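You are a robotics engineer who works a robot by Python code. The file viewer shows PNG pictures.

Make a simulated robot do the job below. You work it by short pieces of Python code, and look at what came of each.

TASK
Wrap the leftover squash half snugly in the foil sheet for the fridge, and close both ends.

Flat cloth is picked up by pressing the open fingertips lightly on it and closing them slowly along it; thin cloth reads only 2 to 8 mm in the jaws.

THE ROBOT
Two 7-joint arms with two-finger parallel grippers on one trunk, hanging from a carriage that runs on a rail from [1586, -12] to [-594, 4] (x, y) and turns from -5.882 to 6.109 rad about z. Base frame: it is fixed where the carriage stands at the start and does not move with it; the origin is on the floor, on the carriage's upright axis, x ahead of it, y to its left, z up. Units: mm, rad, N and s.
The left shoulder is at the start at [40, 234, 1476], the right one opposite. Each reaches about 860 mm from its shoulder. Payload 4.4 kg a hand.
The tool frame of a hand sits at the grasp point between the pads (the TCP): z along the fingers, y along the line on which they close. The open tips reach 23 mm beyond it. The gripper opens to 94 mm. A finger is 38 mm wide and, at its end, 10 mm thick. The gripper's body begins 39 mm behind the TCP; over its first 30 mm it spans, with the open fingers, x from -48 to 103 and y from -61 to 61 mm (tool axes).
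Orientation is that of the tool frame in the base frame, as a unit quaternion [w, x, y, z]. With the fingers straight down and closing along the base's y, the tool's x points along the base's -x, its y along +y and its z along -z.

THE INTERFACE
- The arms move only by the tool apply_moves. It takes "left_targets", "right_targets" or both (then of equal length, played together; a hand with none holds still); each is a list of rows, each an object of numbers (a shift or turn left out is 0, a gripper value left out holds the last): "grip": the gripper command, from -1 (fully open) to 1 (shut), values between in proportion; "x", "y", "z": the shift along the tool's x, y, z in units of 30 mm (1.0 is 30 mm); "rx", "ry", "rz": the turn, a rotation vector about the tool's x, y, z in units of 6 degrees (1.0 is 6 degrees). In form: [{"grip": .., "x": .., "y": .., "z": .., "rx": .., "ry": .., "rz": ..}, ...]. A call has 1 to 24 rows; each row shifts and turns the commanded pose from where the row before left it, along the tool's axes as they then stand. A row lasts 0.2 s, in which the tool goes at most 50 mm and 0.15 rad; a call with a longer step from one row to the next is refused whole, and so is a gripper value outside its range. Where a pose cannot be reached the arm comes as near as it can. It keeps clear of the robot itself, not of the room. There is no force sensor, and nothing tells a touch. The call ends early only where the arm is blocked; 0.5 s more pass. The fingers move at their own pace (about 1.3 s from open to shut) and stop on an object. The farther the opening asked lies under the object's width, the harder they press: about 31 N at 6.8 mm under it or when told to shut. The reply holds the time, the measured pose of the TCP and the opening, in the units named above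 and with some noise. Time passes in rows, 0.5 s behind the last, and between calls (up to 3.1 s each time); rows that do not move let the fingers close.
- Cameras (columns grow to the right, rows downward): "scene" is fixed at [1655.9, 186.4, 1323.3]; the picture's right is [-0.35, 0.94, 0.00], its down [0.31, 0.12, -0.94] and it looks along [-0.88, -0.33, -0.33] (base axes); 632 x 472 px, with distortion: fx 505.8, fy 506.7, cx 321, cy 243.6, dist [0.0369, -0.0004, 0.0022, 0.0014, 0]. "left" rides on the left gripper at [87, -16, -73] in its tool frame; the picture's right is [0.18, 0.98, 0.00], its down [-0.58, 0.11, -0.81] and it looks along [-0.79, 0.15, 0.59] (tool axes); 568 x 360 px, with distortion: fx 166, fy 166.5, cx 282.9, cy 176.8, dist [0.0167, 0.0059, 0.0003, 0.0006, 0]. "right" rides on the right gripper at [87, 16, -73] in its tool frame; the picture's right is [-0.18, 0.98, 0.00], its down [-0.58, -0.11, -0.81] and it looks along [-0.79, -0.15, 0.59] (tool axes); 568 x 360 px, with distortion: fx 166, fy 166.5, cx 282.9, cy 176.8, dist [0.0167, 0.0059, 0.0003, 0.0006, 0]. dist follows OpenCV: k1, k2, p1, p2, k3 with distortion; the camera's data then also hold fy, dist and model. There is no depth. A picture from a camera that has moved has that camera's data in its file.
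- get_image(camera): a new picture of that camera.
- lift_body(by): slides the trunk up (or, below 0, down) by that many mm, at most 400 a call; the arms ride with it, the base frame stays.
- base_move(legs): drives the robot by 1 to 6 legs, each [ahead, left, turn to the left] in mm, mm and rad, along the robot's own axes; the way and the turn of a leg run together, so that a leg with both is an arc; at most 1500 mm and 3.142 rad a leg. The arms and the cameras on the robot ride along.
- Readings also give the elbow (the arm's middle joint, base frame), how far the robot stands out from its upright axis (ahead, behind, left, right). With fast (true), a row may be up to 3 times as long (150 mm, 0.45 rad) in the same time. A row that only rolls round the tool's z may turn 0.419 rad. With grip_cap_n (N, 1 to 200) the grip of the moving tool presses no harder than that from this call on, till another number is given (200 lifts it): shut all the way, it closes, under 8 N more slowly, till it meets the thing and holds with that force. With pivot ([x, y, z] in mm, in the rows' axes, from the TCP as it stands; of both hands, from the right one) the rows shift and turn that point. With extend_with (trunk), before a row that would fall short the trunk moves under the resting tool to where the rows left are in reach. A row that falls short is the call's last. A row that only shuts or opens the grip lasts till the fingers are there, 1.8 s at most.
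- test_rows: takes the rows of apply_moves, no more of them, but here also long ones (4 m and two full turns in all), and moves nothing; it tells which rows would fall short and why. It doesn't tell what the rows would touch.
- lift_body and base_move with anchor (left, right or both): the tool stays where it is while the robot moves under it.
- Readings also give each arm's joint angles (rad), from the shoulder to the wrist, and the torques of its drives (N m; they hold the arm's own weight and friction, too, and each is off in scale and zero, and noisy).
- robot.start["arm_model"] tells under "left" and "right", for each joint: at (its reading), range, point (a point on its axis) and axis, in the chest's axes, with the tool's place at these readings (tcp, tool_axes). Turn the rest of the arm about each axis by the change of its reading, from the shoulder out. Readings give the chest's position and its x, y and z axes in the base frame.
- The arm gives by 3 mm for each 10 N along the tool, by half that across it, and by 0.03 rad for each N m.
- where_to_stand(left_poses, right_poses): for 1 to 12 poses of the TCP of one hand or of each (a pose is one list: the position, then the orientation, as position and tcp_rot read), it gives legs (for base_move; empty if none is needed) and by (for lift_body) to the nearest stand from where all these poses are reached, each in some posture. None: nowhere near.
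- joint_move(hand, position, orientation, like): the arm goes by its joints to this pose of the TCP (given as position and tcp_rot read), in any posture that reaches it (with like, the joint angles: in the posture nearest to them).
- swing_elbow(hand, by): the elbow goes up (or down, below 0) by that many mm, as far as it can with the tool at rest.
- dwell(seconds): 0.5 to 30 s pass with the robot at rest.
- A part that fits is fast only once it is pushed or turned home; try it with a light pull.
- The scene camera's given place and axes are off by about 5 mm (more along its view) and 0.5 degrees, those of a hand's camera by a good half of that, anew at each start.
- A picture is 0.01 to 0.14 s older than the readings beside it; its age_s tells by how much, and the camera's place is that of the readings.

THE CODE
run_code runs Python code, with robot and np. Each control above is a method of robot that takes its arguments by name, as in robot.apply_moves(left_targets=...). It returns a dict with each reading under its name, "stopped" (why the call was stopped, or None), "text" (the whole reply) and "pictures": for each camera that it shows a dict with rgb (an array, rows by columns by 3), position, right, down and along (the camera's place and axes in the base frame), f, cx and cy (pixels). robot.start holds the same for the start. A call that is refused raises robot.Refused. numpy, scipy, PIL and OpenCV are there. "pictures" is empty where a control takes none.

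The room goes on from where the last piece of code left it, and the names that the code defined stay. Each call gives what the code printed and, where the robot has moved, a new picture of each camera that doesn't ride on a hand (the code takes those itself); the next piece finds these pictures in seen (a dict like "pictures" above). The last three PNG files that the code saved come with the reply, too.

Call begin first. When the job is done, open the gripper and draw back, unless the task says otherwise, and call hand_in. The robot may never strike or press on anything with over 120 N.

Request:
begin()

```text
The code runs in /workdir/runs/start0.
time_s: 0.0
left_position: [517.9, 284.1, 1111.0]
left_tcp_rot: [0.0, 0.0, 1.0, 0.0]
left_grip_width: 94.1
left_joint angles: [0.476, -0.216, 0.389, 1.653, -0.398, -2.005, -0.44]
left_joint torques: [14.66, -0.99, -1.29, 8.85, -0.16, -0.06, 0.45]
left_elbow: [234.1, 164.6, 1162.0]
right_position: [551.3, -256.0, 1096.7]
right_tcp_rot: [0.0, -0.001, 1.0, 0.0]
right_grip_width: 94.1
right_joint angles: [0.644, 0.518, -0.667, 1.501, 0.766, -1.749, 0.534]
right_joint torques: [17.04, 5.84, 4.46, 7.36, -0.32, -0.33, 0.08]
right_elbow: [262.3, -405.0, 1223.8]
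trunk travel left (down, up): [-613.0, 157.0]
robot x, y, heading: [0.5, -0.2, -0.001]
stands out: [603.0, 94.0, 346.0, 487.0]
chest position: [-0.1, -0.8, 1475.2]
chest axes: [[1.0, 0.0, 0.0], [0.0, 1.0, 0.0], [0.0, 0.0, 1.0]]
at 0 s; pictures: scene
```

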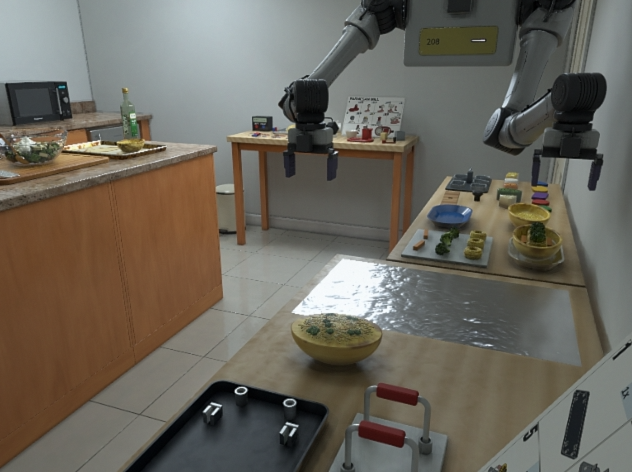

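```python
import cv2, json
from PIL import Image
print(robot.start.keys())
print(robot.start['arm_model'])
def save(p,name,s=2):
    im=Image.fromarray(p['rgb']); im=im.resize((int(im.width*s),int(im.height*s)),Image.LANCZOS); im.save(name)
L=robot.get_image(camera='left'); R=robot.get_image(camera='right')
print(L['text'])
pl=L['pictures']['left']; pr=R['pictures']['right']
print({k:v for k,v in pl.items() if k!='rgb'})
ps=robot.start['pictures']['scene']
print({k:v for k,v in ps.items() if k!='rgb'})
save(pl,'l.png');save(pr,'r.png');save(ps,'s.png')
```

```text
dict_keys(['stopped', 'text', 'time_s', 'left_position', 'left_tcp_rot', 'left_grip_width', 'left_joint angles', 'left_joint torques', 'left_elbow', 'right_position', 'right_tcp_rot', 'right_grip_width', 'right_joint angles', 'right_joint torques', 'right_elbow', 'trunk travel left (down, up)', 'robot x, y, heading', 'stands out', 'chest position', 'chest axes', 'pictures', 'arm_model'])
{'left': {'at': [0.47682, -0.21729, 0.38834, 1.65213, -0.39759, -2.00608, -0.43982], 'range': [[-1.15192, 2.96706], [-0.40143, 2.56563], [-2.56563, 2.56563], [0.03491, 2.51327], [-2.86234, 2.86234], [-2.00713, 2.00713], [-3.00197, 3.00197]], 'point': [[40.0, 161.4, 0.0], [40.0, 234.3, 0.0], [90.4, 210.1, -97.5], [234.7, 165.2, -313.9], [336.3, 199.6, -296.1], [517.9, 285.1, -202.8], [517.9, 285.1, -257.8]], 'axis': [[0.0, -1.0, 0.0], [0.8885, 0.0, 0.459], [-0.4482, 0.2155, 0.8676], [0.2449, -0.9038, 0.351], [-0.8205, -0.3861, -0.4216], [0.4258, -0.9048, 0.0], [0.0, 0.0, 1.0]], 'slides': [False, False, False, False, False, False, False], 'tcp': [517.9, 285.1, -364.8], 'tool_axes': [[-1.0, 0.0001, 0.0], [0.0001, 1.0, 0.0], [0.0, 0.0, -1.0]]}, 'right': {'at': [0.6435, 0.51854, -0.66672, 1.50168, 0.76603, -1.74952, 0.53459], 'range':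 [[-1.15192, 2.96706], [-0.40143, 2.56563], [-2.56563, 2.56563], [0.03491, 2.51327], [-2.86234, 2.86234], [-2.00713, 2.00713], [-3.00197, 3.00197]], 'point': [[40.0, -161.4, 0.0], [40.0, -234.4, 0.0], [98.5, -290.0, -78.0], [260.6, -403.2, -253.1], [363.3, -367.5, -256.8], [550.6, -256.5, -217.4], [550.7, -256.5, -272.4]], 'axis': [[0.0, -1.0, 0.0], [-0.8, 0.0, -0.6], [0.5211, -0.4957, -0.6948], [0.261, -0.6825, 0.6827], [0.8466, 0.5017, 0.1778], [0.5097, -0.8604, 0.0007], [0.0004, -0.0006, -1.0]], 'slides': [False, False, False, False, False, False, False], 'tcp': [550.7, -256.6, -379.4], 'tool_axes': [[-1.0, -0.0002, -0.0004], [-0.0002, 1.0, -0.0006], [0.0004, -0.0006, -1.0]]}}
taken
{'position': array([ 429.6,  269.3, 1183.6]), 'right': array([-1.853e-01,  9.827e-01,  5.000e-04]), 'down': array([0.5813, 0.1092, 0.8063]), 'along': array([ 0.7923,  0.1496, -0.5914]), 'f': 166.0, 'cx': 282.9, 'cy': 176.8, 'fy': 166.5, 'dist': array([0.0167, 0.0059, 0.0003, 0.0006, 0.    ]), 'model': 'radial', 'age_s': 0.032}
{'position': array([1655.9,  186.4, 1323.3]), 'right': array([-0.3517,  0.9361,  0.    ]), 'down': array([ 0.3114,  0.117 , -0.9431]), 'along': array([-0.8828, -0.3317, -0.3326]), 'f': 505.8, 'cx': 321.0, 'cy': 243.6, 'fy': 506.7, 'dist': array([ 0.0369, -0.0004,  0.0022,  0.0014,  0.    ]), 'model': 'radial', 'age_s': 0.096}
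at 0 s; pictures: l.png, r.png, s.png
```

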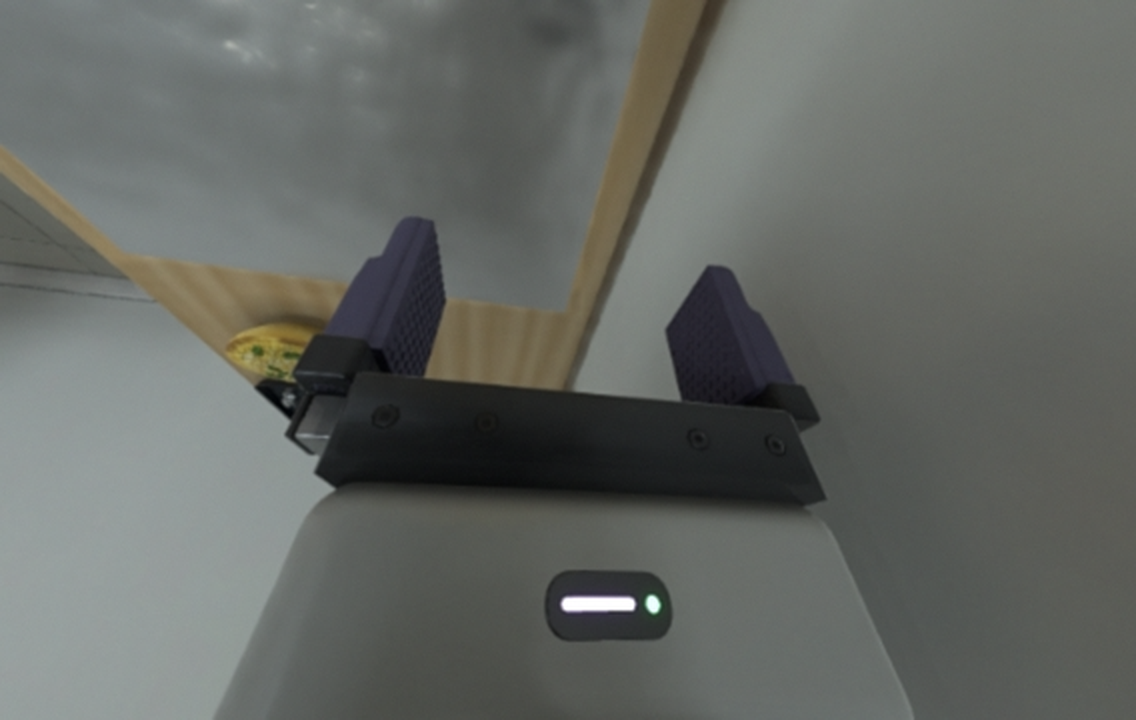

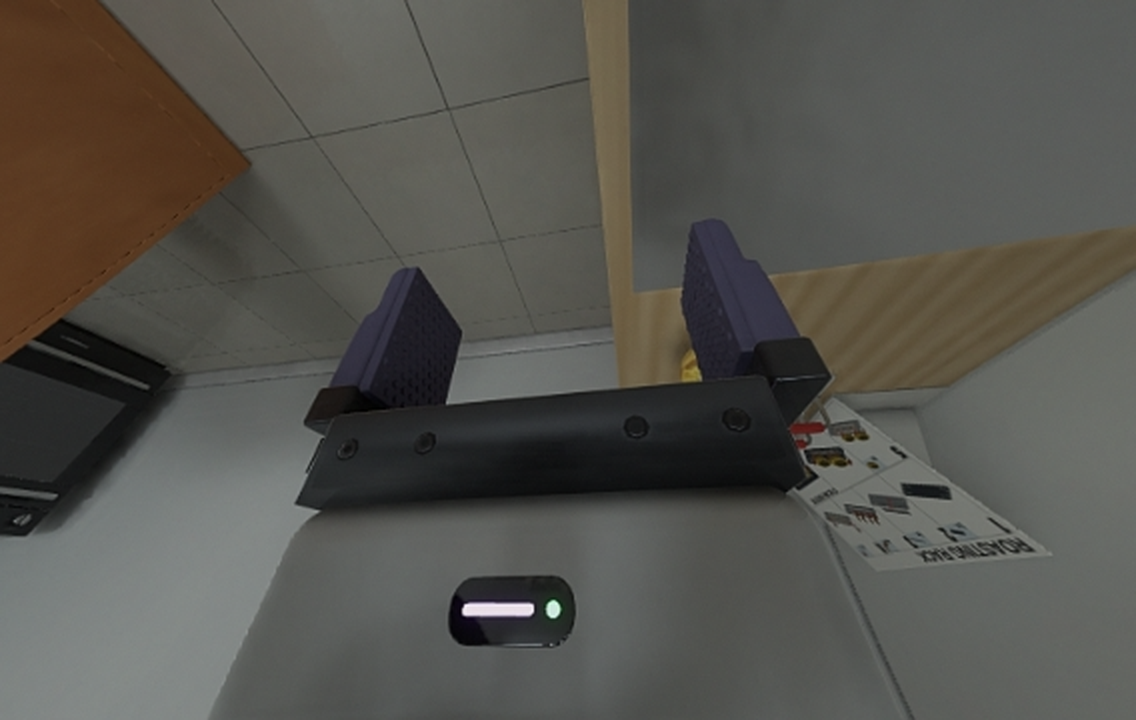

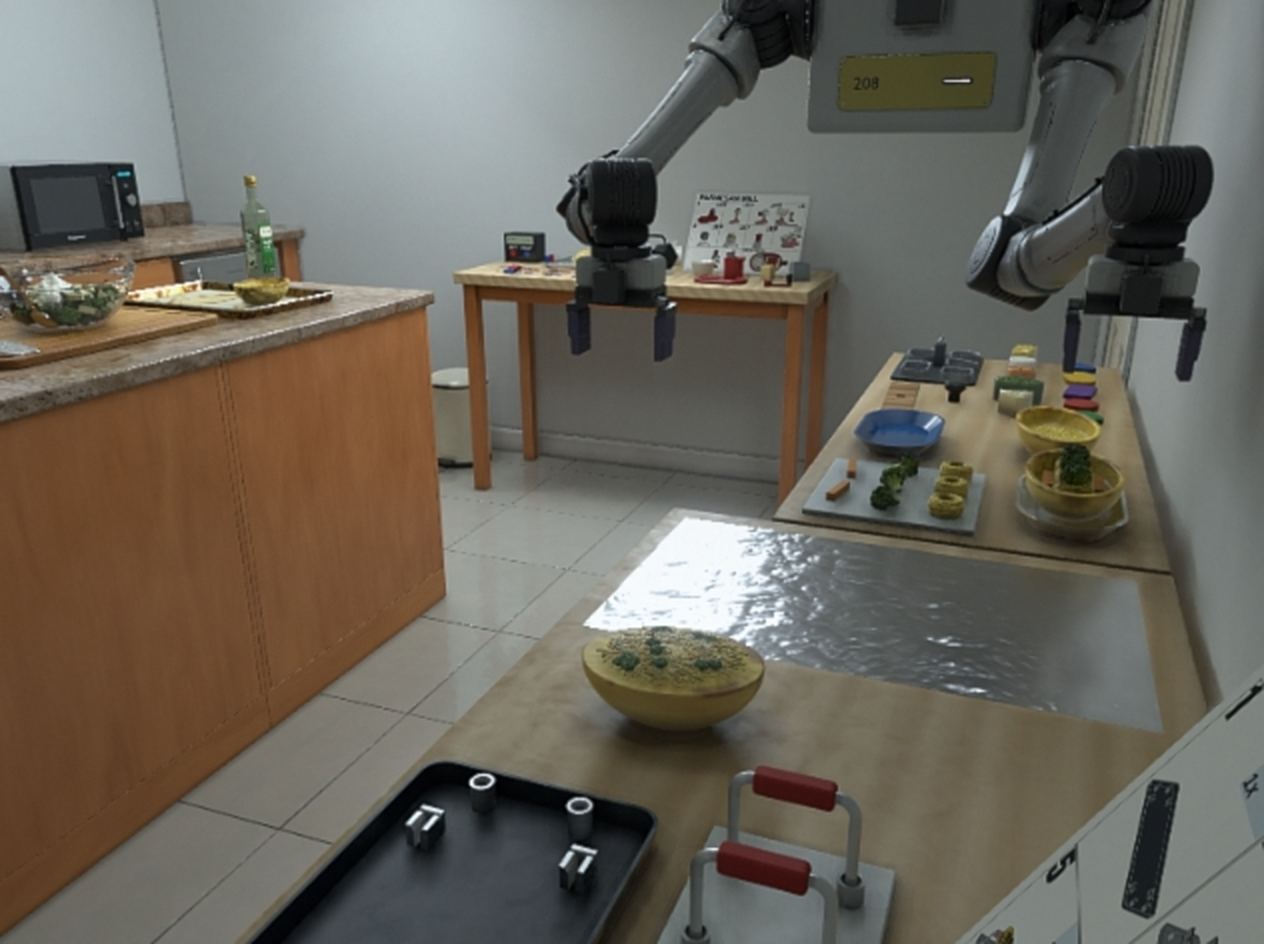

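```python
from scipy.spatial.transform import Rotation as Rot
def K(p): return np.array([[p['f'],0,p['cx']],[0,p.get('fy',p['f']),p['cy']],[0,0,1.]])
def ray(p,u,v):
    n=cv2.undistortPoints(np.array([[[u,v]]],float),K(p),np.array(p['dist'],float))[0,0]
    d=n[0]*np.array(p['right'])+n[1]*np.array(p['down'])+np.array(p['along'])
    return np.array(p['position'],float),d/np.linalg.norm(d)
def onz(p,u,v,z):
    o,d=ray(p,u,v); return o+d*(z-o[2])/d[2]
def tri(*obs):
    A=np.zeros((3,3));b=np.zeros(3);rs=[]
    for p,u,v in obs:
        o,d=ray(p,u,v);M=np.eye(3)-np.outer(d,d);A+=M;b+=M@o;rs.append((o,M))
    x=np.linalg.solve(A,b); return x.round(1),[round(float(np.linalg.norm(M@(x-o))),1) for o,M in rs]
def proj(p,X):
    X=np.atleast_2d(np.array(X,float))-p['position']
    c=np.stack([X@p['right'],X@p['down'],X@p['along']],1)
    uv,_=cv2.projectPoints(c,np.zeros(3),np.zeros(3),K(p),np.array(p['dist'],float))
    return uv[:,0]
h=lambda u,v,s=2:((u+.5)/s-.5,(v+.5)/s-.5)
print(tri((ps,*h(1163,732)),(pl,*h(567,311))))
print(tri((ps,*h(583,625)),(pl,*h(127,254)),(pr,*h(634,292))))
```

```text
(array([788.5, 337.3, 834.9]), [1.0, 1.0])
(array([ 790. , -206.4,  836.4]), [1.2, 1.5, 1.9])
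at 0 s; pictures: none, as the robot has not moved
```

```python
for n,(u,v) in dict(fl=(683,517),fr=(1137,579),nr=(1163,732),nl=(583,625),tfl=(672,509),tr=(1172,573),tr2=(1207,705),tl=(420,762),sqb=(675,728),tray=(440,762),tray2=(655,812),rack=(715,828),rack2=(893,870)).items():
    print(n,onz(ps,*h(u,v),835.5).round(0))
for z in (880,890,900):
  print(z,[onz(ps,*h(u,v),z).round(0) for u,v in [(582,660),(765,672),(675,697),(670,628)]])
print(tri((ps,*h(582,660)),(pl,*h(226,350))))
def crop(p,box,name,s=5,rot=False):
    im=Image.fromarray(p['rgb']).crop(box); im=im.resize((int(im.width*s),int(im.height*s)),Image.BICUBIC)
    if rot: im=im.rotate(180)
    im.save(name)
crop(ps,(270,230,610,400),'s.png',4)
```

```text
fl [ 452. -208.  836.]
fr [454. 340. 836.]
nr [790. 336. 836.]
nl [ 787. -207.  836.]
tfl [ 429. -232.  836.]
tr [421. 379. 836.]
tr2 [728. 377. 836.]
tl [1055. -234.  836.]
sqb [935. -54. 836.]
tray [1050. -219.  836.]
tray2 [1048.  -32.  836.]
rack [1050.   16.  836.]
rack2 [1048.  145.  836.]
880 [array([ 928., -145.,  880.]), array([891.,  12., 880.]), array([957., -47., 880.]), array([843., -91., 880.])]
890 [array([ 944., -137.,  890.]), array([908.,  16., 890.]), array([973., -42., 890.]), array([861., -85., 890.])]
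900 [array([ 961., -130.,  900.]), array([926.,  20., 900.]), array([989., -37., 900.]), array([879., -79., 900.])]
(array([ 919.4, -150.6,  877.7]), [3.6, 3.6])
at 0 s; pictures: s.png
```

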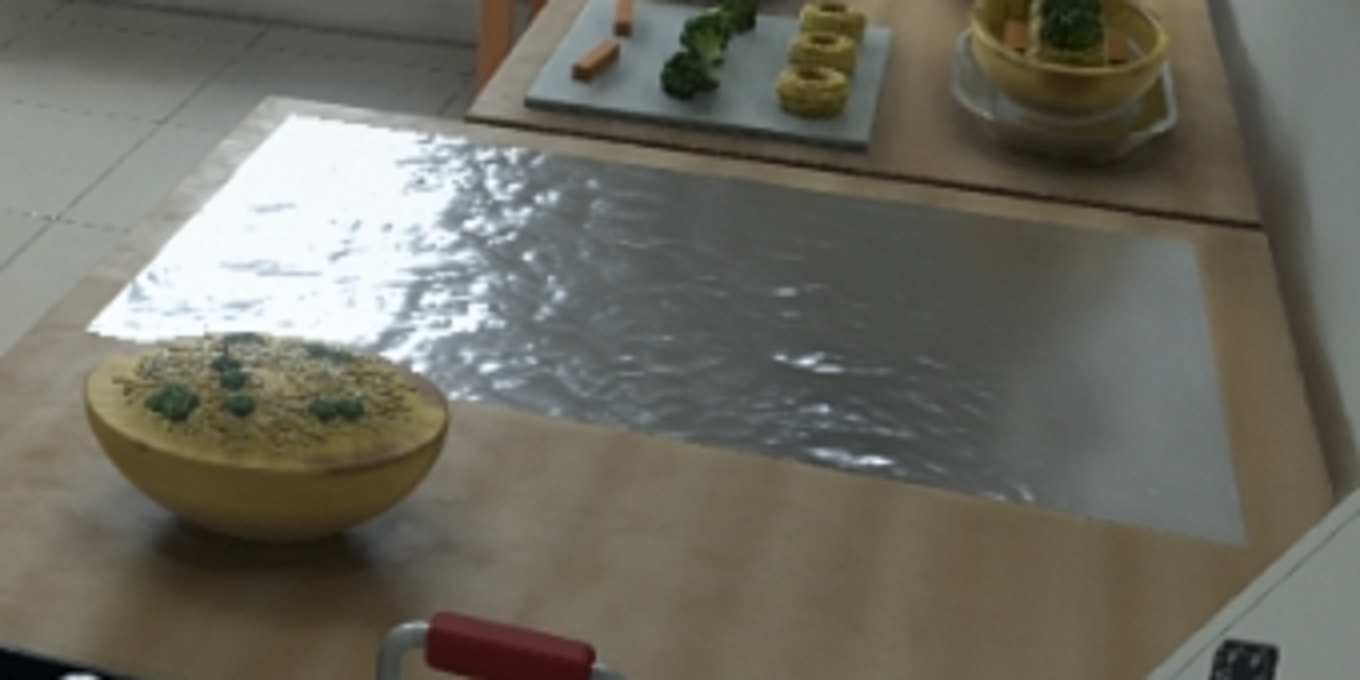

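```python
def q2R(q): return Rot.from_quat([q[1],q[2],q[3],q[0]])
def R2q(r):
    q=r.as_quat(); return [float(q[3]),float(q[0]),float(q[1]),float(q[2])]
ST={'r':robot.start}
CMD={}
def sync(r=None,hands=('left','right')):
    r=r or ST['r']; ST['r']=r
    for hd in hands: CMD[hd]=(np.array(r[hd+'_position'],float),q2R(r[hd+'_tcp_rot']))
sync()
def frame(z,y):
    z=np.array(z,float);z/=np.linalg.norm(z);y=np.array(y,float);y-=z*(y@z);y/=np.linalg.norm(y)
    return Rot.from_matrix(np.stack([np.cross(y,z),y,z],1))
DOWN=frame([0,0,-1],[0,1,0])
def RZ(a): return Rot.from_euler('z',a,degrees=True)
def RY(a): return Rot.from_euler('y',a,degrees=True)
def RX(a): return Rot.from_euler('x',a,degrees=True)
def nsteps(a,b,step,ang):
    return max(1,int(np.ceil(np.linalg.norm(b[0]-a[0])/step-1e-6)),int(np.ceil((a[1].inv()*b[1]).magnitude()/ang-1e-6)))
def interp(a,b,n):
    rv=(a[1].inv()*b[1]).as_rotvec()
    return [(a[0]+(b[0]-a[0])*k/n,a[1]*Rot.from_rotvec(rv*k/n)) for k in range(1,n+1)]
def torows(a,poses):
    out=[]
    for b in poses:
        d=a[1].inv().apply(b[0]-a[0])/30; rv=np.degrees((a[1].inv()*b[1]).as_rotvec())/6
        out.append(dict(x=float(d[0]),y=float(d[1]),z=float(d[2]),rx=float(rv[0]),ry=float(rv[1]),rz=float(rv[2]))); a=b
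    return out
def rep(r,hands=('left','right')):
    for hd in hands:
        p=np.array(r[hd+'_position']);Rm=q2R(r[hd+'_tcp_rot'])
        print(hd,p,'err',(p-CMD[hd][0]).round(1),'aerr %.1f'%np.degrees((Rm.inv()*CMD[hd][1]).magnitude()),'w',r[hd+'_grip_width'],'q',np.round(r[hd+'_joint angles'],2),'elb',np.round(r[hd+'_elbow']))
    if r['stopped']: print('STOPPED',r['stopped'])
def wp(hd,w,cur):
    if w is None: return cur
    if isinstance(w,tuple) and len(w)==2: return (cur[0] if w[0] is None else np.array(w[0],float), cur[1] if w[1] is None else w[1])
    return (np.array(w,float),cur[1])
def plan(left=None,right=None,step=30,ang=0.12):
    W={k:v for k,v in (('left',left),('right',right)) if v is not None}
    n=max(len(v) for v in W.values()); cur={k:CMD[k] for k in W}; P={k:[] for k in W}
    for i in range(n):
        nx={k:wp(k,W[k][i] if i<len(W[k]) else None,cur[k]) for k in W}
        m=max(nsteps(cur[k],nx[k],step,ang) for k in W)
        for k in W: P[k]+=interp(cur[k],nx[k],m)
        cur=nx
    return P
def go(left=None,right=None,step=30,ang=0.12,quiet=False,**kw):
    P=plan(left,right,step,ang); N=len(next(iter(P.values())))
    for i in range(0,N,24):
        args={k+'_targets':torows(CMD[k],P[k][i:i+24]) for k in P}
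        r=robot.apply_moves(**args,**kw); ST['r']=r
        for k in P: CMD[k]=P[k][i:i+24][-1]
        if r['stopped'] or any(np.linalg.norm(np.array(r[k+'_position'])-CMD[k][0])>15 for k in P):
            print('!!',r['text'][:500]); rep(r,list(P)); sync(r,list(P)); raise RuntimeError('stopped')
    if not quiet: rep(r,list(P))
    return r
def test(left=None,right=None,step=40,ang=0.14):
    for k,W in (('left',left),('right',right)):
        if W is None: continue
        cur=CMD[k];ps_=[]
        for w in W: cur=wp(k,w,cur); ps_.append(cur)
        print(k,robot.test_rows(**{k+'_targets':torows(CMD[k],ps_)})['text'][:700])
def g(w): return float(np.clip(1-2*w/94.,-1,1))
def grip(left=None,right=None,n=1,**kw):
    args={}
    for k,w in (('left',left),('right',right)):
        if w is None: continue
        if n==1: args[k+'_targets']=[dict(grip=g(w))]
        else:
            w0=ST['r'][k+'_grip_width']; args[k+'_targets']=[dict(grip=g(w0+(w-w0)*(i+1)/n)) for i in range(n)]
    r=robot.apply_moves(**args,**kw); ST['r']=r; rep(r,[k[:-8] for k in args]); return r
def pic(c):
    r=robot.get_image(camera=c); return r['pictures'][c]
r=robot.base_move(legs=[[250,0,0]]); sync(r); print(r['text'])
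```

```text
time_s: 2.1
left_position: [767.4, 283.2, 1110.5]
left_tcp_rot: [0.0, 0.0, 1.0, 0.0]
left_grip_width: 94.1
left_joint angles: [0.476, -0.216, 0.389, 1.653, -0.398, -2.005, -0.44]
left_joint torques: [14.92, -1.39, -1.11, 8.82, -0.14, -0.05, 0.46]
left_elbow: [482.3, 164.2, 1162.3]
right_position: [799.7, -258.0, 1096.5]
right_tcp_rot: [0.0, -0.001, 1.0, 0.0]
right_grip_width: 94.1
right_joint angles: [0.644, 0.518, -0.667, 1.501, 0.766, -1.749, 0.534]
right_joint torques: [17.79, 5.91, 4.55, 7.18, -0.34, -0.3, 0.02]
right_elbow: [511.9, -406.2, 1223.1]
trunk travel left (down, up): [-613.0, 157.0]
robot x, y, heading: [254.3, 0.6, 0.003]
stands out: [604.0, 94.0, 346.0, 487.0]
chest position: [249.6, -2.0, 1476.3]
chest axes: [[1.0, 0.0001, 0.0001], [-0.0001, 1.0, 0.0], [-0.0001, 0.0, 1.0]]
at 2 s; pictures: scene
```

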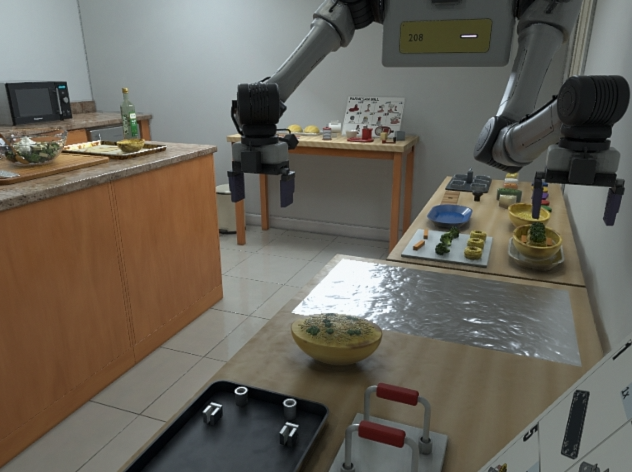

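```python
test(right=[([880,-70,1000],DOWN),([960,-70,980],DOWN)])
go(right=[([880,-70,1000],DOWN)])
a1=pic('right'); save(a1,'a1.png',2)
go(right=[([965,-70,960],DOWN)])
a2=pic('right'); save(a2,'a2.png',2)
```

```text
right right hand would fall short: row 2 (row 2: the arm is stretched; short by 70.0 mm and 0.0 rad; the last pose is in reach with the trunk moved by -200.0 mm; with extend_with the robot looks for a place from which the rows are in reach)
right [882.  -70.7 999.2] err [ 2.  -0.7 -0.8] aerr 0.1 w 94.1 q [ 0.9  -0.06 -0.8   0.56  0.58 -1.35  0.46] elb [ 591. -195. 1259.]
!! time_s: 4.8
left_position: [767.4, 282.8, 1110.1]
left_tcp_rot: [0.0, 0.0, 1.0, 0.0]
left_grip_width: 94.1
left_joint angles: [0.476, -0.216, 0.387, 1.653, -0.398, -2.005, -0.44]
left_joint torques: [14.57, -1.09, -1.17, 9.11, -0.13, -0.08, 0.45]
left_elbow: [485.0, 161.7, 1164.1]
right_position: [893.6, -72.2, 992.7]
right_tcp_rot: [0.0, -0.001, 1.0, 0.0]
right_grip_width: 94.1
right_joint angles: [1.009, -0.168, -0.777, 0.215, 0.607, -1.19, 0.34]
right_joint torques: [23.21, -2.76, -0.26, 8.07
right [893.6 -72.2 992.7] err [-71.4  -2.2  32.7] aerr 0.1 w 94.1 q [ 1.01 -0.17 -0.78  0.22  0.61 -1.19  0.34] elb [ 613. -154. 1299.]
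Traceback (most recent call last):
  File "code5", line 5, in <module>
    go(right=[([965,-70,960],DOWN)])
    ~~^^^^^^^^^^^^^^^^^^^^^^^^^^^^^^
  File "code4", line 56, in go
    print('!!',r['text'][:500]); rep(r,list(P)); sync(r,list(P)); raise RuntimeError('stopped')
                                                                  ^^^^^^^^^^^^^^^^^^^^^^^^^^^^^
RuntimeError: stopped
at 5 s; pictures: scene, a1.png
```

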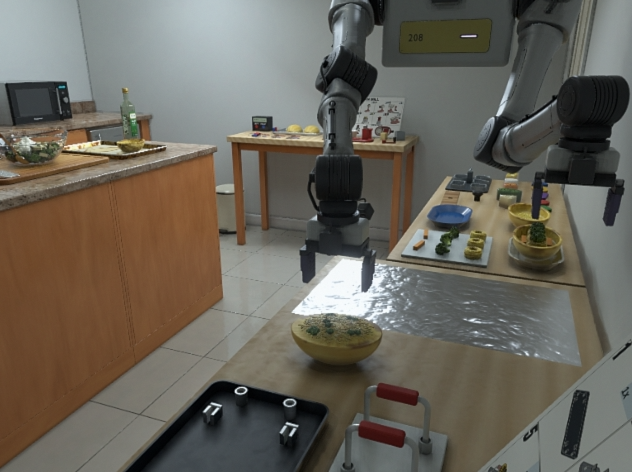

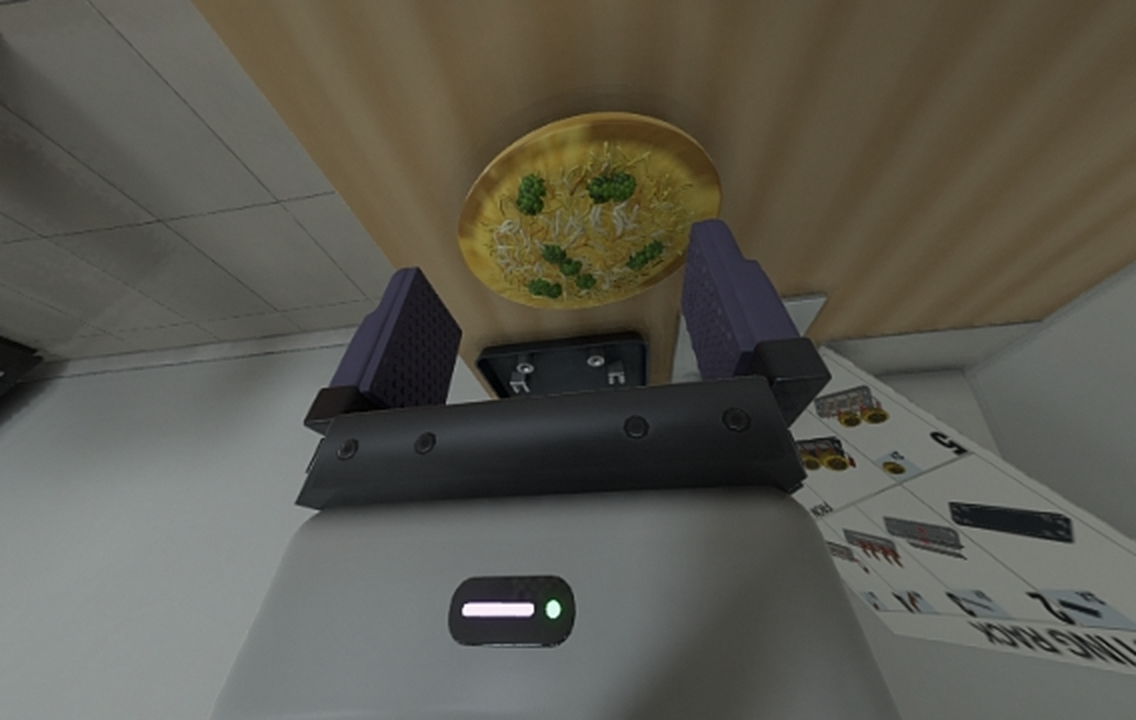

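```python
rim=[(458,230),(465,200),(490,160),(530,130),(570,116),(610,112),(650,118),(690,138),(714,165),(722,195),(670,277),(630,297),(590,308),(555,309),(520,303),(490,289),(468,264)]
for z in (875,885,895):
    P=np.array([onz(a1,*h(u,v),z) for u,v in rim])
    e=cv2.fitEllipse(P[:,:2].astype(np.float32)); print(z,e)
rs=[(84,400),(90,375),(110,357),(105,428),(150,450),(220,467),(290,472),(360,466),(420,448),(448,420),(445,395),(420,372)]
for z in (875,885,895):
    P=np.array([onz(ps,270+h(u,v,4)[0],230+h(u,v,4)[1],z) for u,v in rs])
    e=cv2.fitEllipse(P[:,:2].astype(np.float32)); print(z,e)
print(tri((a1,*h(531,193)),(ps,270+h(170,402,4)[0],230+h(170,402,4)[1])))
print(tri((a1,*h(545,289)),(ps,270+h(170,402,4)[0],230+h(170,402,4)[1])))
print(tri((a1,*h(585,282)),(ps,270+h(238,405,4)[0],230+h(238,405,4)[1])))
print(tri((a1,*h(645,255)),(ps,270+h(335,408,4)[0],230+h(335,408,4)[1])))
print(tri((a1,*h(612,187)),(ps,270+h(328,352,4)[0],230+h(328,352,4)[1])))
crop(a1,(210,40,390,170),'a.png',7)
```

```text
875 ((929.744384765625, -68.2923812866211), (138.0885009765625, 174.46533203125), 7.497829437255859)
885 ((922.9395141601562, -67.5777587890625), (131.1353759765625, 165.68055725097656), 7.497845649719238)
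895 ((916.1347045898438, -66.86312866210938), (124.18228912353516, 156.89581298828125), 7.497808933258057)
875 ((888.4085693359375, -73.67643737792969), (125.6670150756836, 165.76300048828125), 9.413387298583984)
885 ((905.5286254882812, -67.87503814697266), (122.86377716064453, 162.06544494628906), 9.413378715515137)
895 ((922.648681640625, -62.07365417480469), (120.0605697631836, 158.3678436279297), 9.413376808166504)
(array([ 900.4, -105.3,  869.2]), [9.2, 9.2])
(array([948.5, -96.9, 899.9]), [1.4, 1.4])
(array([945. , -68. , 902.4]), [1.8, 1.8])
(array([931.7, -29. , 901.2]), [1.2, 1.2])
(array([885.5, -46.3, 901.5]), [1.1, 1.1])
at 5 s; pictures: a.png
```

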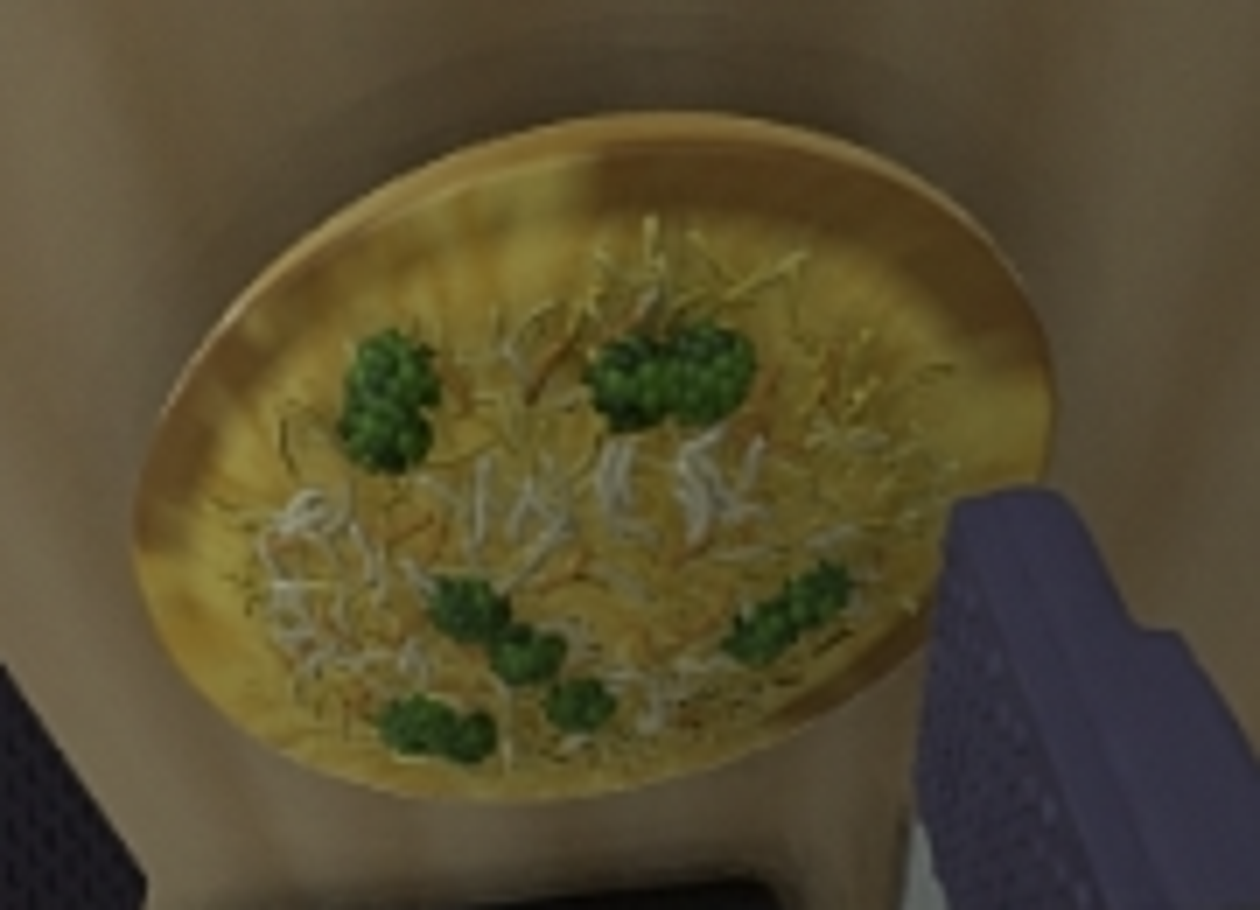

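```python
go(right=[([720,-220,1050],DOWN)])
go(left=[([730,230,1080],DOWN)])
go(left=[([680,180,1050],DOWN)])
b1=pic('left'); save(b1,'b1.png',2)
```

```text
right [ 719.5 -219.8 1052.3] err [-0.5  0.2  2.3] aerr 0.2 w 94.1 q [ 0.45  0.54 -0.7   1.73  0.69 -1.73  0.69] elb [ 455. -413. 1187.]
!! time_s: 8.1
left_position: [748.9, 256.6, 1096.1]
left_tcp_rot: [0.0, 0.0, 1.0, 0.0]
left_grip_width: 94.1
left_joint angles: [0.396, -0.236, 0.316, 1.705, -0.365, -2.002, -0.374]
left_joint torques: [13.98, -1.36, -0.72, 8.74, -0.12, -0.14, 0.41]
left_elbow: [459.1, 155.9, 1145.7]
left hand out of reach, approached as far as the arm can: row 2 (row 2: the arm would meet the robot's body; short by 12.0 mm and 0.0 rad)
right_position: [719.6, -219.3, 1052.0]
right_tcp_rot: [0.0, 0.0, 1.0, -0.001]
left [ 748.9  256.6 1096.1] err [18.9 26.6 16.1] aerr 0.0 w 94.1 q [ 0.4  -0.24  0.32  1.7  -0.36 -2.   -0.37] elb [ 459.  156. 1146.]
Traceback (most recent call last):
  File "code7", line 3, in <module>
    go(left=[([730,230,1080],DOWN)])
    ~~^^^^^^^^^^^^^^^^^^^^^^^^^^^^^^
  File "code4", line 56, in go
    print('!!',r['text'][:500]); rep(r,list(P)); sync(r,list(P)); raise RuntimeError('stopped')
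                                                                  ^^^^^^^^^^^^^^^^^^^^^^^^^^^^^
RuntimeError: stopped
at 8 s; pictures: scene
```

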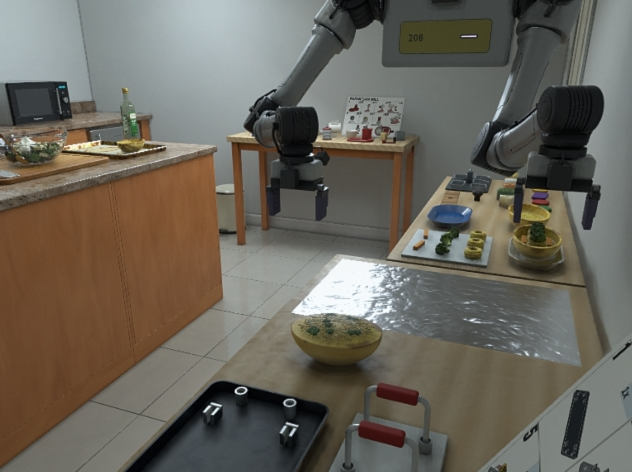

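```python
AM=robot.start['arm_model']
def fk(hd,q,chest=None):
    m=AM[hd]; T=np.eye(4); pts=[]
    for i in range(7):
        p=np.array(m['point'][i]);a=np.array(m['axis'][i]);a=a/np.linalg.norm(a)
        pts.append(T[:3,:3]@p+T[:3,3])
        Rm=Rot.from_rotvec(a*(q[i]-m['at'][i])).as_matrix(); A=np.eye(4);A[:3,:3]=Rm;A[:3,3]=p-Rm@p; T=T@A
    tcp=T[:3,:3]@m['tcp']+T[:3,3]; Rt=T[:3,:3]@np.array(m['tool_axes']).T
    cp,cR=chest or getchest()
    return cp+cR@tcp, Rot.from_matrix(cR@Rt), np.array([cp+cR@p for p in pts])
def getchest(): return np.array(ST['r']['chest position']),np.array(ST['r']['chest axes']).T
def mkchest(x,hdg,z=1476): return np.array([x,0,z]),RZ(hdg).as_matrix()
from scipy.optimize import least_squares
def ik(hd,pos,rot,q2,chest=None,q0=None):
    m=AM[hd];lo,hi=np.array(m['range']).T
    q0=np.array(q0 if q0 is not None else ST['r'][hd+'_joint angles'],float)
    def f(q):
        p,Rm,_=fk(hd,q,chest); return np.r_[p-pos,200*(Rm.inv()*rot).as_rotvec(),30*(q[1]-q2)]
    s=least_squares(f,np.clip(q0,lo+1e-3,hi-1e-3),bounds=(lo,hi))
    p,Rm,pts=fk(hd,s.x,chest)
    return s.x.round(2),round(float(np.linalg.norm(s.fun[:6])),1),pts[3].round(0),pts[5].round(0)
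r=ST['r']
print(fk('left',r['left_joint angles'])[0],r['left_position'],fk('left',r['left_joint angles'])[2][3],r['left_elbow'])
print(fk('right',r['right_joint angles'])[0],r['right_position'])
e0=robot.start['left_elbow']
for by in (10,):
    r=robot.swing_elbow(hand='left',by=by); sync(r); rep(r); print(r['text'][-300:])
```

```text
[ 749.4027319   255.85928336 1096.4507772 ] [748.9, 256.6, 1096.1] [ 458.58088045  154.28363505 1149.29571349] [459.1, 155.9, 1145.7]
[ 719.46487057 -218.72770022 1052.0728365 ] [719.6, -219.3, 1052.0]
left [ 748.9  256.7 1096.1] err [0. 0. 0.] aerr 0.0 w 94.1 q [ 0.39 -0.24  0.32  1.71 -0.36 -2.   -0.37] elb [ 459.  156. 1146.]
right [ 719.7 -219.3 1052. ] err [0. 0. 0.] aerr 0.0 w 94.1 q [ 0.45  0.54 -0.7   1.73  0.69 -1.73  0.69] elb [ 459. -409. 1185.]
 7.79, -0.29, -0.38, 0.08]
right_elbow: [459.0, -409.0, 1184.7]
trunk travel left (down, up): [-613.0, 157.0]
robot x, y, heading: [250.7, -0.1, 0.001]
stands out: [551.0, 94.0, 319.0, 492.0]
chest position: [250.0, -2.0, 1475.9]
chest axes: [[1.0, 0.0001, 0.0], [-0.0001, 1.0, 0.0], [0.0, 0.0, 1.0]]
at 9 s; pictures: scene
```

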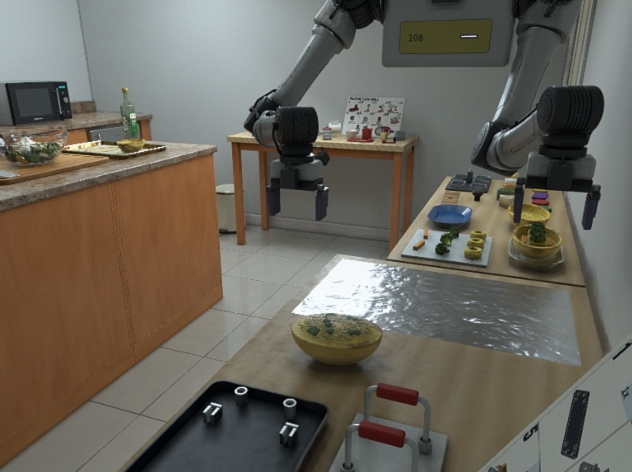

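```python
def cradle(c,az,rad,z,tilt=30):
    # hand stands at azimuth az from centre c, camera outward, fingers leaning inward
    o=np.array([np.cos(np.radians(az)),np.sin(np.radians(az)),0]);t=np.radians(tilt)
    zt=-o*np.sin(t)+np.array([0,0,-np.cos(t)]); xt=o*np.cos(t)+np.array([0,0,-np.sin(t)])
    return (np.array([c[0],c[1],z])+o*rad, frame(zt,np.cross(zt,xt)))
SQ=np.array([918,-66.]); FC=np.array([621,65.])
for bx,hdg in ((450,0),(450,-20)):
  for q2 in (0,0.15,0.3):
    print(bx,hdg,q2,'L',ik('left',*cradle(SQ,97.5,60,872),q2,mkchest(bx,hdg),[0.4,0.1,0,1.3,0,-1.3,-1.5]))
    print(bx,hdg,q2,'R',ik('right',*cradle(SQ,277.5,60,872),q2+.3,mkchest(bx,hdg),[0.4,0.3,-.3,1.3,0.5,-1.3,-1.]))
for bx,hdg in ((300,0),(400,30),(621,90)):
  for q2 in (0,0.2,0.4):
    print(bx,hdg,q2,'L',ik('left',*cradle(FC,180,60,872),q2,mkchest(bx,hdg),[0.,0.1,0,1.6,0,-1.3,-0.5]))
    print(bx,hdg,q2,'R',ik('right',*cradle(FC,0,60,872),q2+.2,mkchest(bx,hdg),[0.4,0.3,-.3,1.3,0.5,-1.3,-2.]))
```

```text
450 0 0 L (array([ 0.31, -0.  , -0.57,  1.04,  0.66, -1.03, -1.13]), 0.0, array([ 629.,  217., 1127.]), array([ 900.,   74., 1012.]))
450 0 0 R (array([ 0.45,  0.3 , -0.8 ,  1.  ,  1.13, -1.08, -1.48]), 0.0, array([ 668., -324., 1157.]), array([ 936., -206., 1012.]))
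450 0 0.15 L (array([ 0.46,  0.15, -0.99,  1.04,  0.93, -0.86, -0.92]), 0.0, array([ 671.,  264., 1148.]), array([ 900.,   74., 1012.]))
450 0 0.15 R (array([ 0.77,  0.42, -1.57,  1.  ,  1.72, -0.71, -1.41]), 0.1, array([ 736., -359., 1221.]), array([ 936., -206., 1012.]))
450 0 0.3 L (array([ 0.72,  0.23, -1.57,  1.04,  1.27, -0.58, -0.71]), 0.2, array([ 736.,  289., 1197.]), array([ 899.,   74., 1012.]))
450 0 0.3 R (array([ 0.77,  0.42, -1.57,  1.01,  1.71, -0.71, -1.4 ]), 0.7, array([ 736., -360., 1221.]), array([ 936., -206., 1013.]))
450 -20 0 L (array([ 0.03,  0.  , -0.03,  1.35,  0.5 , -1.16, -1.21]), 0.0, array([ 608.,  191., 1103.]), array([ 900.,   74., 1012.]))
450 -20 0 R (array([ 0.81, -0.11, -1.57,  0.41,  1.78, -0.92, -1.78]), 5.0, array([ 682., -259., 1221.]), array([ 931., -206., 1015.]))
450 -20 0.15 L (array([ 0.05,  0.15, -0.25,  1.35,  0.62, -1.07, -1.04]), 0.0, array([ 631.,  235., 1107.]), array([ 900.,   74., 1012.]))
450 -20 0.15 R (array([ 0.81, -0.09, -1.57,  0.44,  1.77, -0.91, -1.76]), 6.0, array([ 681., -263., 1220.]), array([ 930., -206., 1016.]))
450 -20 0.3 L (array([ 0.11,  0.3 , -0.48,  1.35,  0.73, -0.95, -0.88]), 0.0, array([ 665.,  274., 1119.]), array([ 900.,   74., 1012.]))
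450 -20 0.3 R (array([ 0.81, -0.08, -1.57,  0.46,  1.76, -0.91, -1.75]), 6.9, array([ 680., -267., 1220.]), array([ 929., -206., 1016.]))
300 0 0 L (array([-0.42,  0.  , -0.49,  1.69, -0.52, -0.88,  0.66]), 0.0, array([ 214.,  220., 1122.]), array([ 480.,   65., 1012.]))
300 0 0 R (array([ 0.74, -0.19, -1.57,  0.55,  1.36, -1.33, -2.38]), 3.2, array([ 584., -134., 1208.]), array([ 759.,   62., 1014.]))
300 0 0.2 L (array([-0.27,  0.2 , -0.76,  1.69, -0.48, -1.01,  0.96]), 0.0, array([ 262.,  288., 1112.]), array([ 480.,   65., 1012.]))
300 0 0.2 R (array([ 0.74, -0.18, -1.57,  0.58,  1.35, -1.33, -2.37]), 4.5, array([ 584., -138., 1207.]), array([ 758.,   61., 1015.]))
300 0 0.4 L (array([ 0.05,  0.4 , -1.24,  1.69, -0.35, -1.19,  1.39]), 0.0, array([ 369.,  353., 1121.]), array([ 480.,   65., 1012.]))
300 0 0.4 R (array([ 0.74, -0.17, -1.57,  0.6 ,  1.35, -1.33, -2.35]), 5.7, array([ 585., -142., 1206.]), array([ 758.,   60., 1016.]))
400 30 0 L (array([-0.52, -0.  , -0.65,  1.68, -0.44, -0.75,  0.23]), 0.0, array([ 184.,  124., 1139.]), array([ 480.,   65., 1012.]))
400 30 0 R (array([ 0.04,  0.2 , -0.61,  1.45,  0.65, -1.62, -2.07]), 0.0, array([ 616., -212., 1107.]), array([ 762.,   65., 1012.]))
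400 30 0.2 L (array([-0.31,  0.2 , -0.98,  1.68, -0.46, -0.9 ,  0.64]), 0.0, array([ 210.,  217., 1116.]), array([ 480.,   65., 1012.]))
400 30 0.2 R (array([ 0.27,  0.4 , -1.07,  1.45,  0.98, -1.37, -1.84]), 0.0, array([ 708., -232., 1138.]), array([ 762.,   65., 1012.]))
400 30 0.4 L (array([ 0.13,  0.33, -1.57,  1.68, -0.36, -1.1 ,  1.19]), 0.2, array([ 313.,  327., 1115.]), array([ 480.,   65., 1012.]))
400 30 0.4 R (array([ 0.58,  0.47, -1.57,  1.45,  1.27, -1.07, -1.69]), 0.4, array([ 789., -211., 1186.]), array([ 762.,   64., 1013.]))
621 90 0 L (array([-0.77,  0.  , -0.27,  1.85,  0.39, -1.03, -1.58]), 0.0, array([ 395., -199., 1186.]), array([ 480.,   65., 1012.]))
621 90 0 R (array([-0.69,  0.2 , -0.47,  1.85,  0.39, -0.94, -1.31]), 0.0, array([ 916., -174., 1173.]), array([ 762.,   65., 1012.]))
621 90 0.2 L (array([-0.69,  0.2 , -0.47,  1.85,  0.39, -0.94, -1.3 ]), 0.0, array([ 326., -174., 1173.]), array([ 480.,   65., 1012.]))
621 90 0.2 R (array([-0.55,  0.4 , -0.73,  1.85,  0.35, -0.83, -0.97]), 0.0, array([ 982., -124., 1163.]), array([ 762.,   65., 1012.]))
621 90 0.4 L (array([-0.55,  0.4 , -0.73,  1.85,  0.35, -0.83, -0.97]), 0.0, array([ 260., -124., 1163.]), array([ 480.,   65., 1012.]))
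621 90 0.4 R (array([-0.22,  0.6 , -1.2 ,  1.85,  0.22, -0.72, -0.43]), 0.0, array([1043.,  -21., 1156.]), array([ 762.,   65., 1012.]))
at 9 s; pictures: none, as the robot has not moved
```

```python
def jm(hd,pos,rot,q2,q0=None,chk=True):
    q,e,el,wr=ik(hd,np.array(pos,float),rot,q2,None,q0); print('ik',q,e,el,wr)
    qa=np.array(ST['r'][hd+'_joint angles'])
    tr=[fk(hd,qa+(q-qa)*t) for t in np.linspace(0,1,11)]
    print('max y elbow/wrist/tcp',max(t[2][3][1] for t in tr).round(),max(t[2][5][1] for t in tr).round(),max(t[0][1] for t in tr).round(),'min z',min(t[0][2] for t in tr).round())
    r=robot.joint_move(hand=hd,position=[float(v) for v in pos],orientation=R2q(rot),like=[float(v) for v in q]); ST['r']=r
    CMD[hd]=(np.array(pos,float),rot); rep(r,[hd]); return r
jm('left',[700,150,1020],DOWN,0.08)
go(left=[[680,120,1000]])
go(left=[[650,100,1000]])
go(left=[[700,150,1020]])
```

```text
ik [ 0.21  0.08 -0.32  1.7   0.15 -1.87  0.34] 0.0 [ 397.  253. 1116.] [ 700.  150. 1182.]
max y elbow/wrist/tcp 253.0 256.0 256.0 min z 1022.0
left [ 699.2  149.2 1019.1] err [-0.8 -0.8 -0.9] aerr 0.4 w 94.1 q [ 0.2   0.07 -0.31  1.7   0.13 -1.87  0.33] elb [ 395.  250. 1113.]
left [ 680.2  119.4 1000.1] err [ 0.2 -0.6  0.1] aerr 0.3 w 94.1 q [ 0.16  0.03 -0.36  1.69  0.09 -1.82  0.37] elb [ 376.  233. 1112.]
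left [651.6  99.4 999.6] err [ 1.6 -0.6 -0.4] aerr 0.4 w 94.1 q [ 0.09  0.01 -0.4   1.76  0.05 -1.83  0.41] elb [ 354.  227. 1104.]
left [ 701.4  149.4 1020.9] err [ 1.4 -0.6  0.9] aerr 0.3 w 94.1 q [ 0.21  0.07 -0.3   1.7   0.13 -1.87  0.33] elb [ 396.  249. 1117.]
at 13 s; pictures: scene
```

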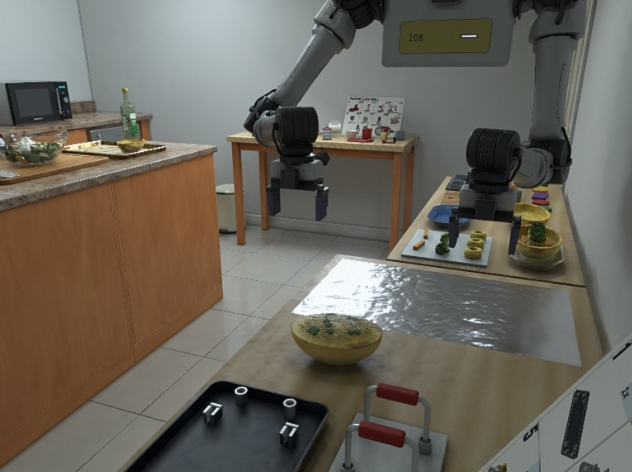

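```python
r=robot.base_move(legs=[[200,0,0]]); sync(r); rep(r)
Lp=cradle(SQ,97.5,110,980); Rp=cradle(SQ,277.5,110,980)
test(left=[Lp],right=[Rp])
P=plan(left=[Lp],right=[Rp],step=30,ang=0.12); print(len(P['left']))
def part(hd,tgt,f): return interp(CMD[hd],tgt,100)[int(f*100)-1]
go(left=[part('left',Lp,.5)],right=[part('right',Rp,.5)])
go(left=[Lp],right=[Rp])
grip(70,70)
b1=pic('left'); b2=pic('right'); save(b1,'l.png',2); save(b2,'r.png',2)
```

```text
left [ 900.3  149.1 1020.7] err [0. 0. 0.] aerr 0.0 w 94.1 q [ 0.21  0.07 -0.3   1.7   0.13 -1.87  0.33] elb [ 594.  247. 1116.]
right [ 921.  -220.  1051.7] err [0. 0. 0.] aerr 0.0 w 94.1 q [ 0.45  0.54 -0.7   1.73  0.69 -1.73  0.69] elb [ 660. -410. 1189.]
left every row is in reach
right every row is in reach
15
left [ 902.7   96.3 1000.4] err [0.7 0.2 0. ] aerr 0.2 w 94.1 q [ 0.2   0.17 -0.46  1.69  0.4  -1.55 -0.21] elb [ 587.  279. 1118.]
right [ 926.3 -196.7 1015.9] err [-0.4  0.8  0. ] aerr 0.2 w 94.1 q [ 0.45  0.61 -0.81  1.66  0.9  -1.33 -0.16] elb [ 646. -433. 1195.]
left [904.8  42.  979.6] err [ 1.2 -1.1 -0.4] aerr 0.3 w 94.1 q [ 0.28  0.22 -0.62  1.54  0.74 -1.3  -0.89] elb [ 617.  296. 1128.]
right [ 932.2 -174.5  979.8] err [-0.2  0.6 -0.2] aerr 0.3 w 94.1 q [ 0.52  0.57 -0.9   1.41  1.26 -1.18 -1.24] elb [ 669. -418. 1201.]
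left [904.7  42.3 979.2] err [ 1.1 -0.8 -0.8] aerr 0.2 w 70.0 q [ 0.28  0.22 -0.62  1.54  0.74 -1.3  -0.89] elb [ 617.  296. 1128.]
right [ 932.6 -174.   979.5] err [ 0.2  1.1 -0.5] aerr 0.2 w 69.8 q [ 0.52  0.57 -0.9   1.41  1.26 -1.18 -1.24] elb [ 673. -420. 1200.]
at 20 s; pictures: scene, l.png, r.png
```

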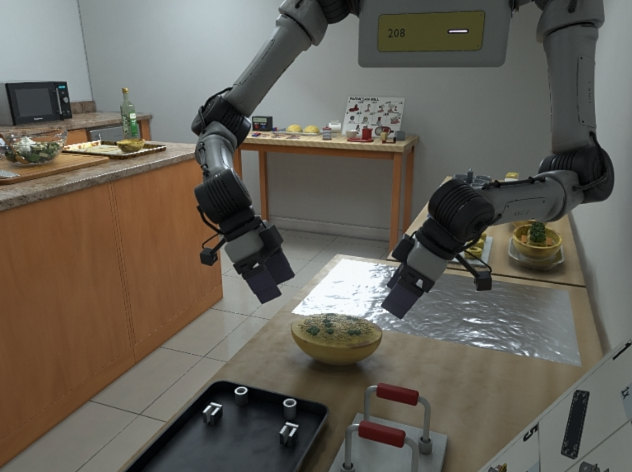

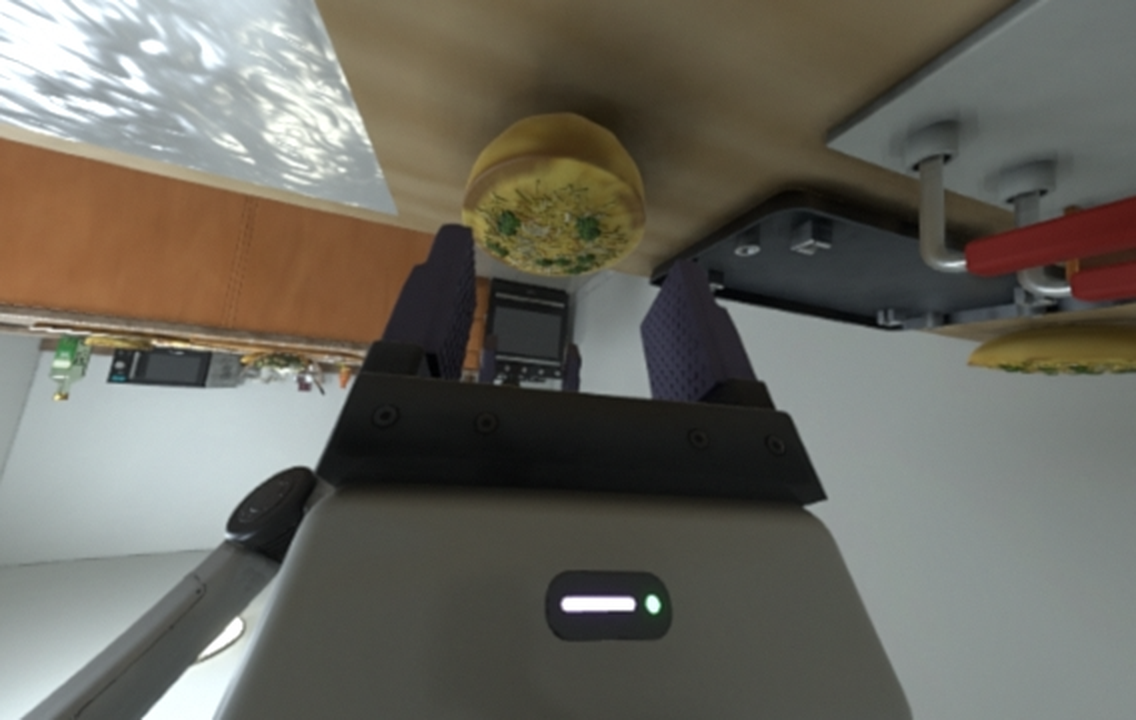

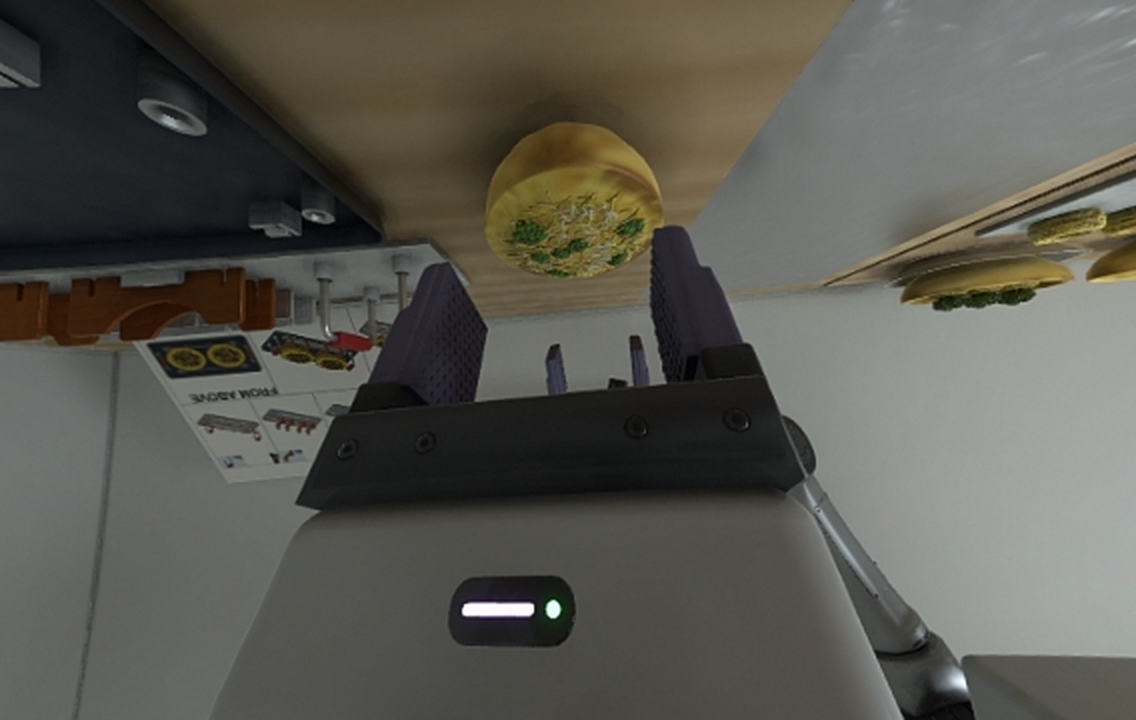

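```python
from PIL import ImageDraw
def sqlines(c,az,a=79.5,b=61.5,cz=57,zr=892):
    u=np.array([np.cos(np.radians(az)),np.sin(np.radians(az)),0]);v=np.array([-u[1],u[0],0]);C=np.array([c[0],c[1],zr]);t=np.linspace(0,2*np.pi,49)[:,None];t2=np.linspace(0,np.pi,25)[:,None];Z=np.array([0,0,1.])
    return [C+a*np.cos(t)*u+b*np.sin(t)*v, C+a*np.cos(t2)*u-cz*np.sin(t2)*Z, C+b*np.cos(t2)*v-cz*np.sin(t2)*Z]
def view(p,box=None,s=2,lines=(),rot=False,gam=1.0):
    box=box or (0,0,p['rgb'].shape[1],p['rgb'].shape[0])
    a=p['rgb']
    if gam!=1: a=(255*(a/255.)**gam).astype(np.uint8)
    im=Image.fromarray(a).crop(box); im=im.resize((int(im.width*s),int(im.height*s)),Image.BICUBIC); d=ImageDraw.Draw(im)
    for l in lines:
        uv=(proj(p,l)+.5-np.array(box[:2]))*s; d.line([tuple(x) for x in uv],fill=(255,0,0),width=1)
    return im.rotate(180) if rot else im
def side(ims,name):
    W=sum(i.width for i in ims);H=max(i.height for i in ims);o=Image.new('RGB',(W,H));x=0
    for i in ims:o.paste(i,(x,0));x+=i.width
    o.save(name)
ln=sqlines(SQ,97.5)
side([view(b1,(220,40,340,150),5,ln),view(b2,(230,40,350,150),5,ln)],'a.png')
side([view(a1,(215,40,375,170),4,ln),view(seen['scene'],(280,295,395,380),6,ln)],'b.png')
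```

```text
at 20 s; pictures: a.png, b.png
```

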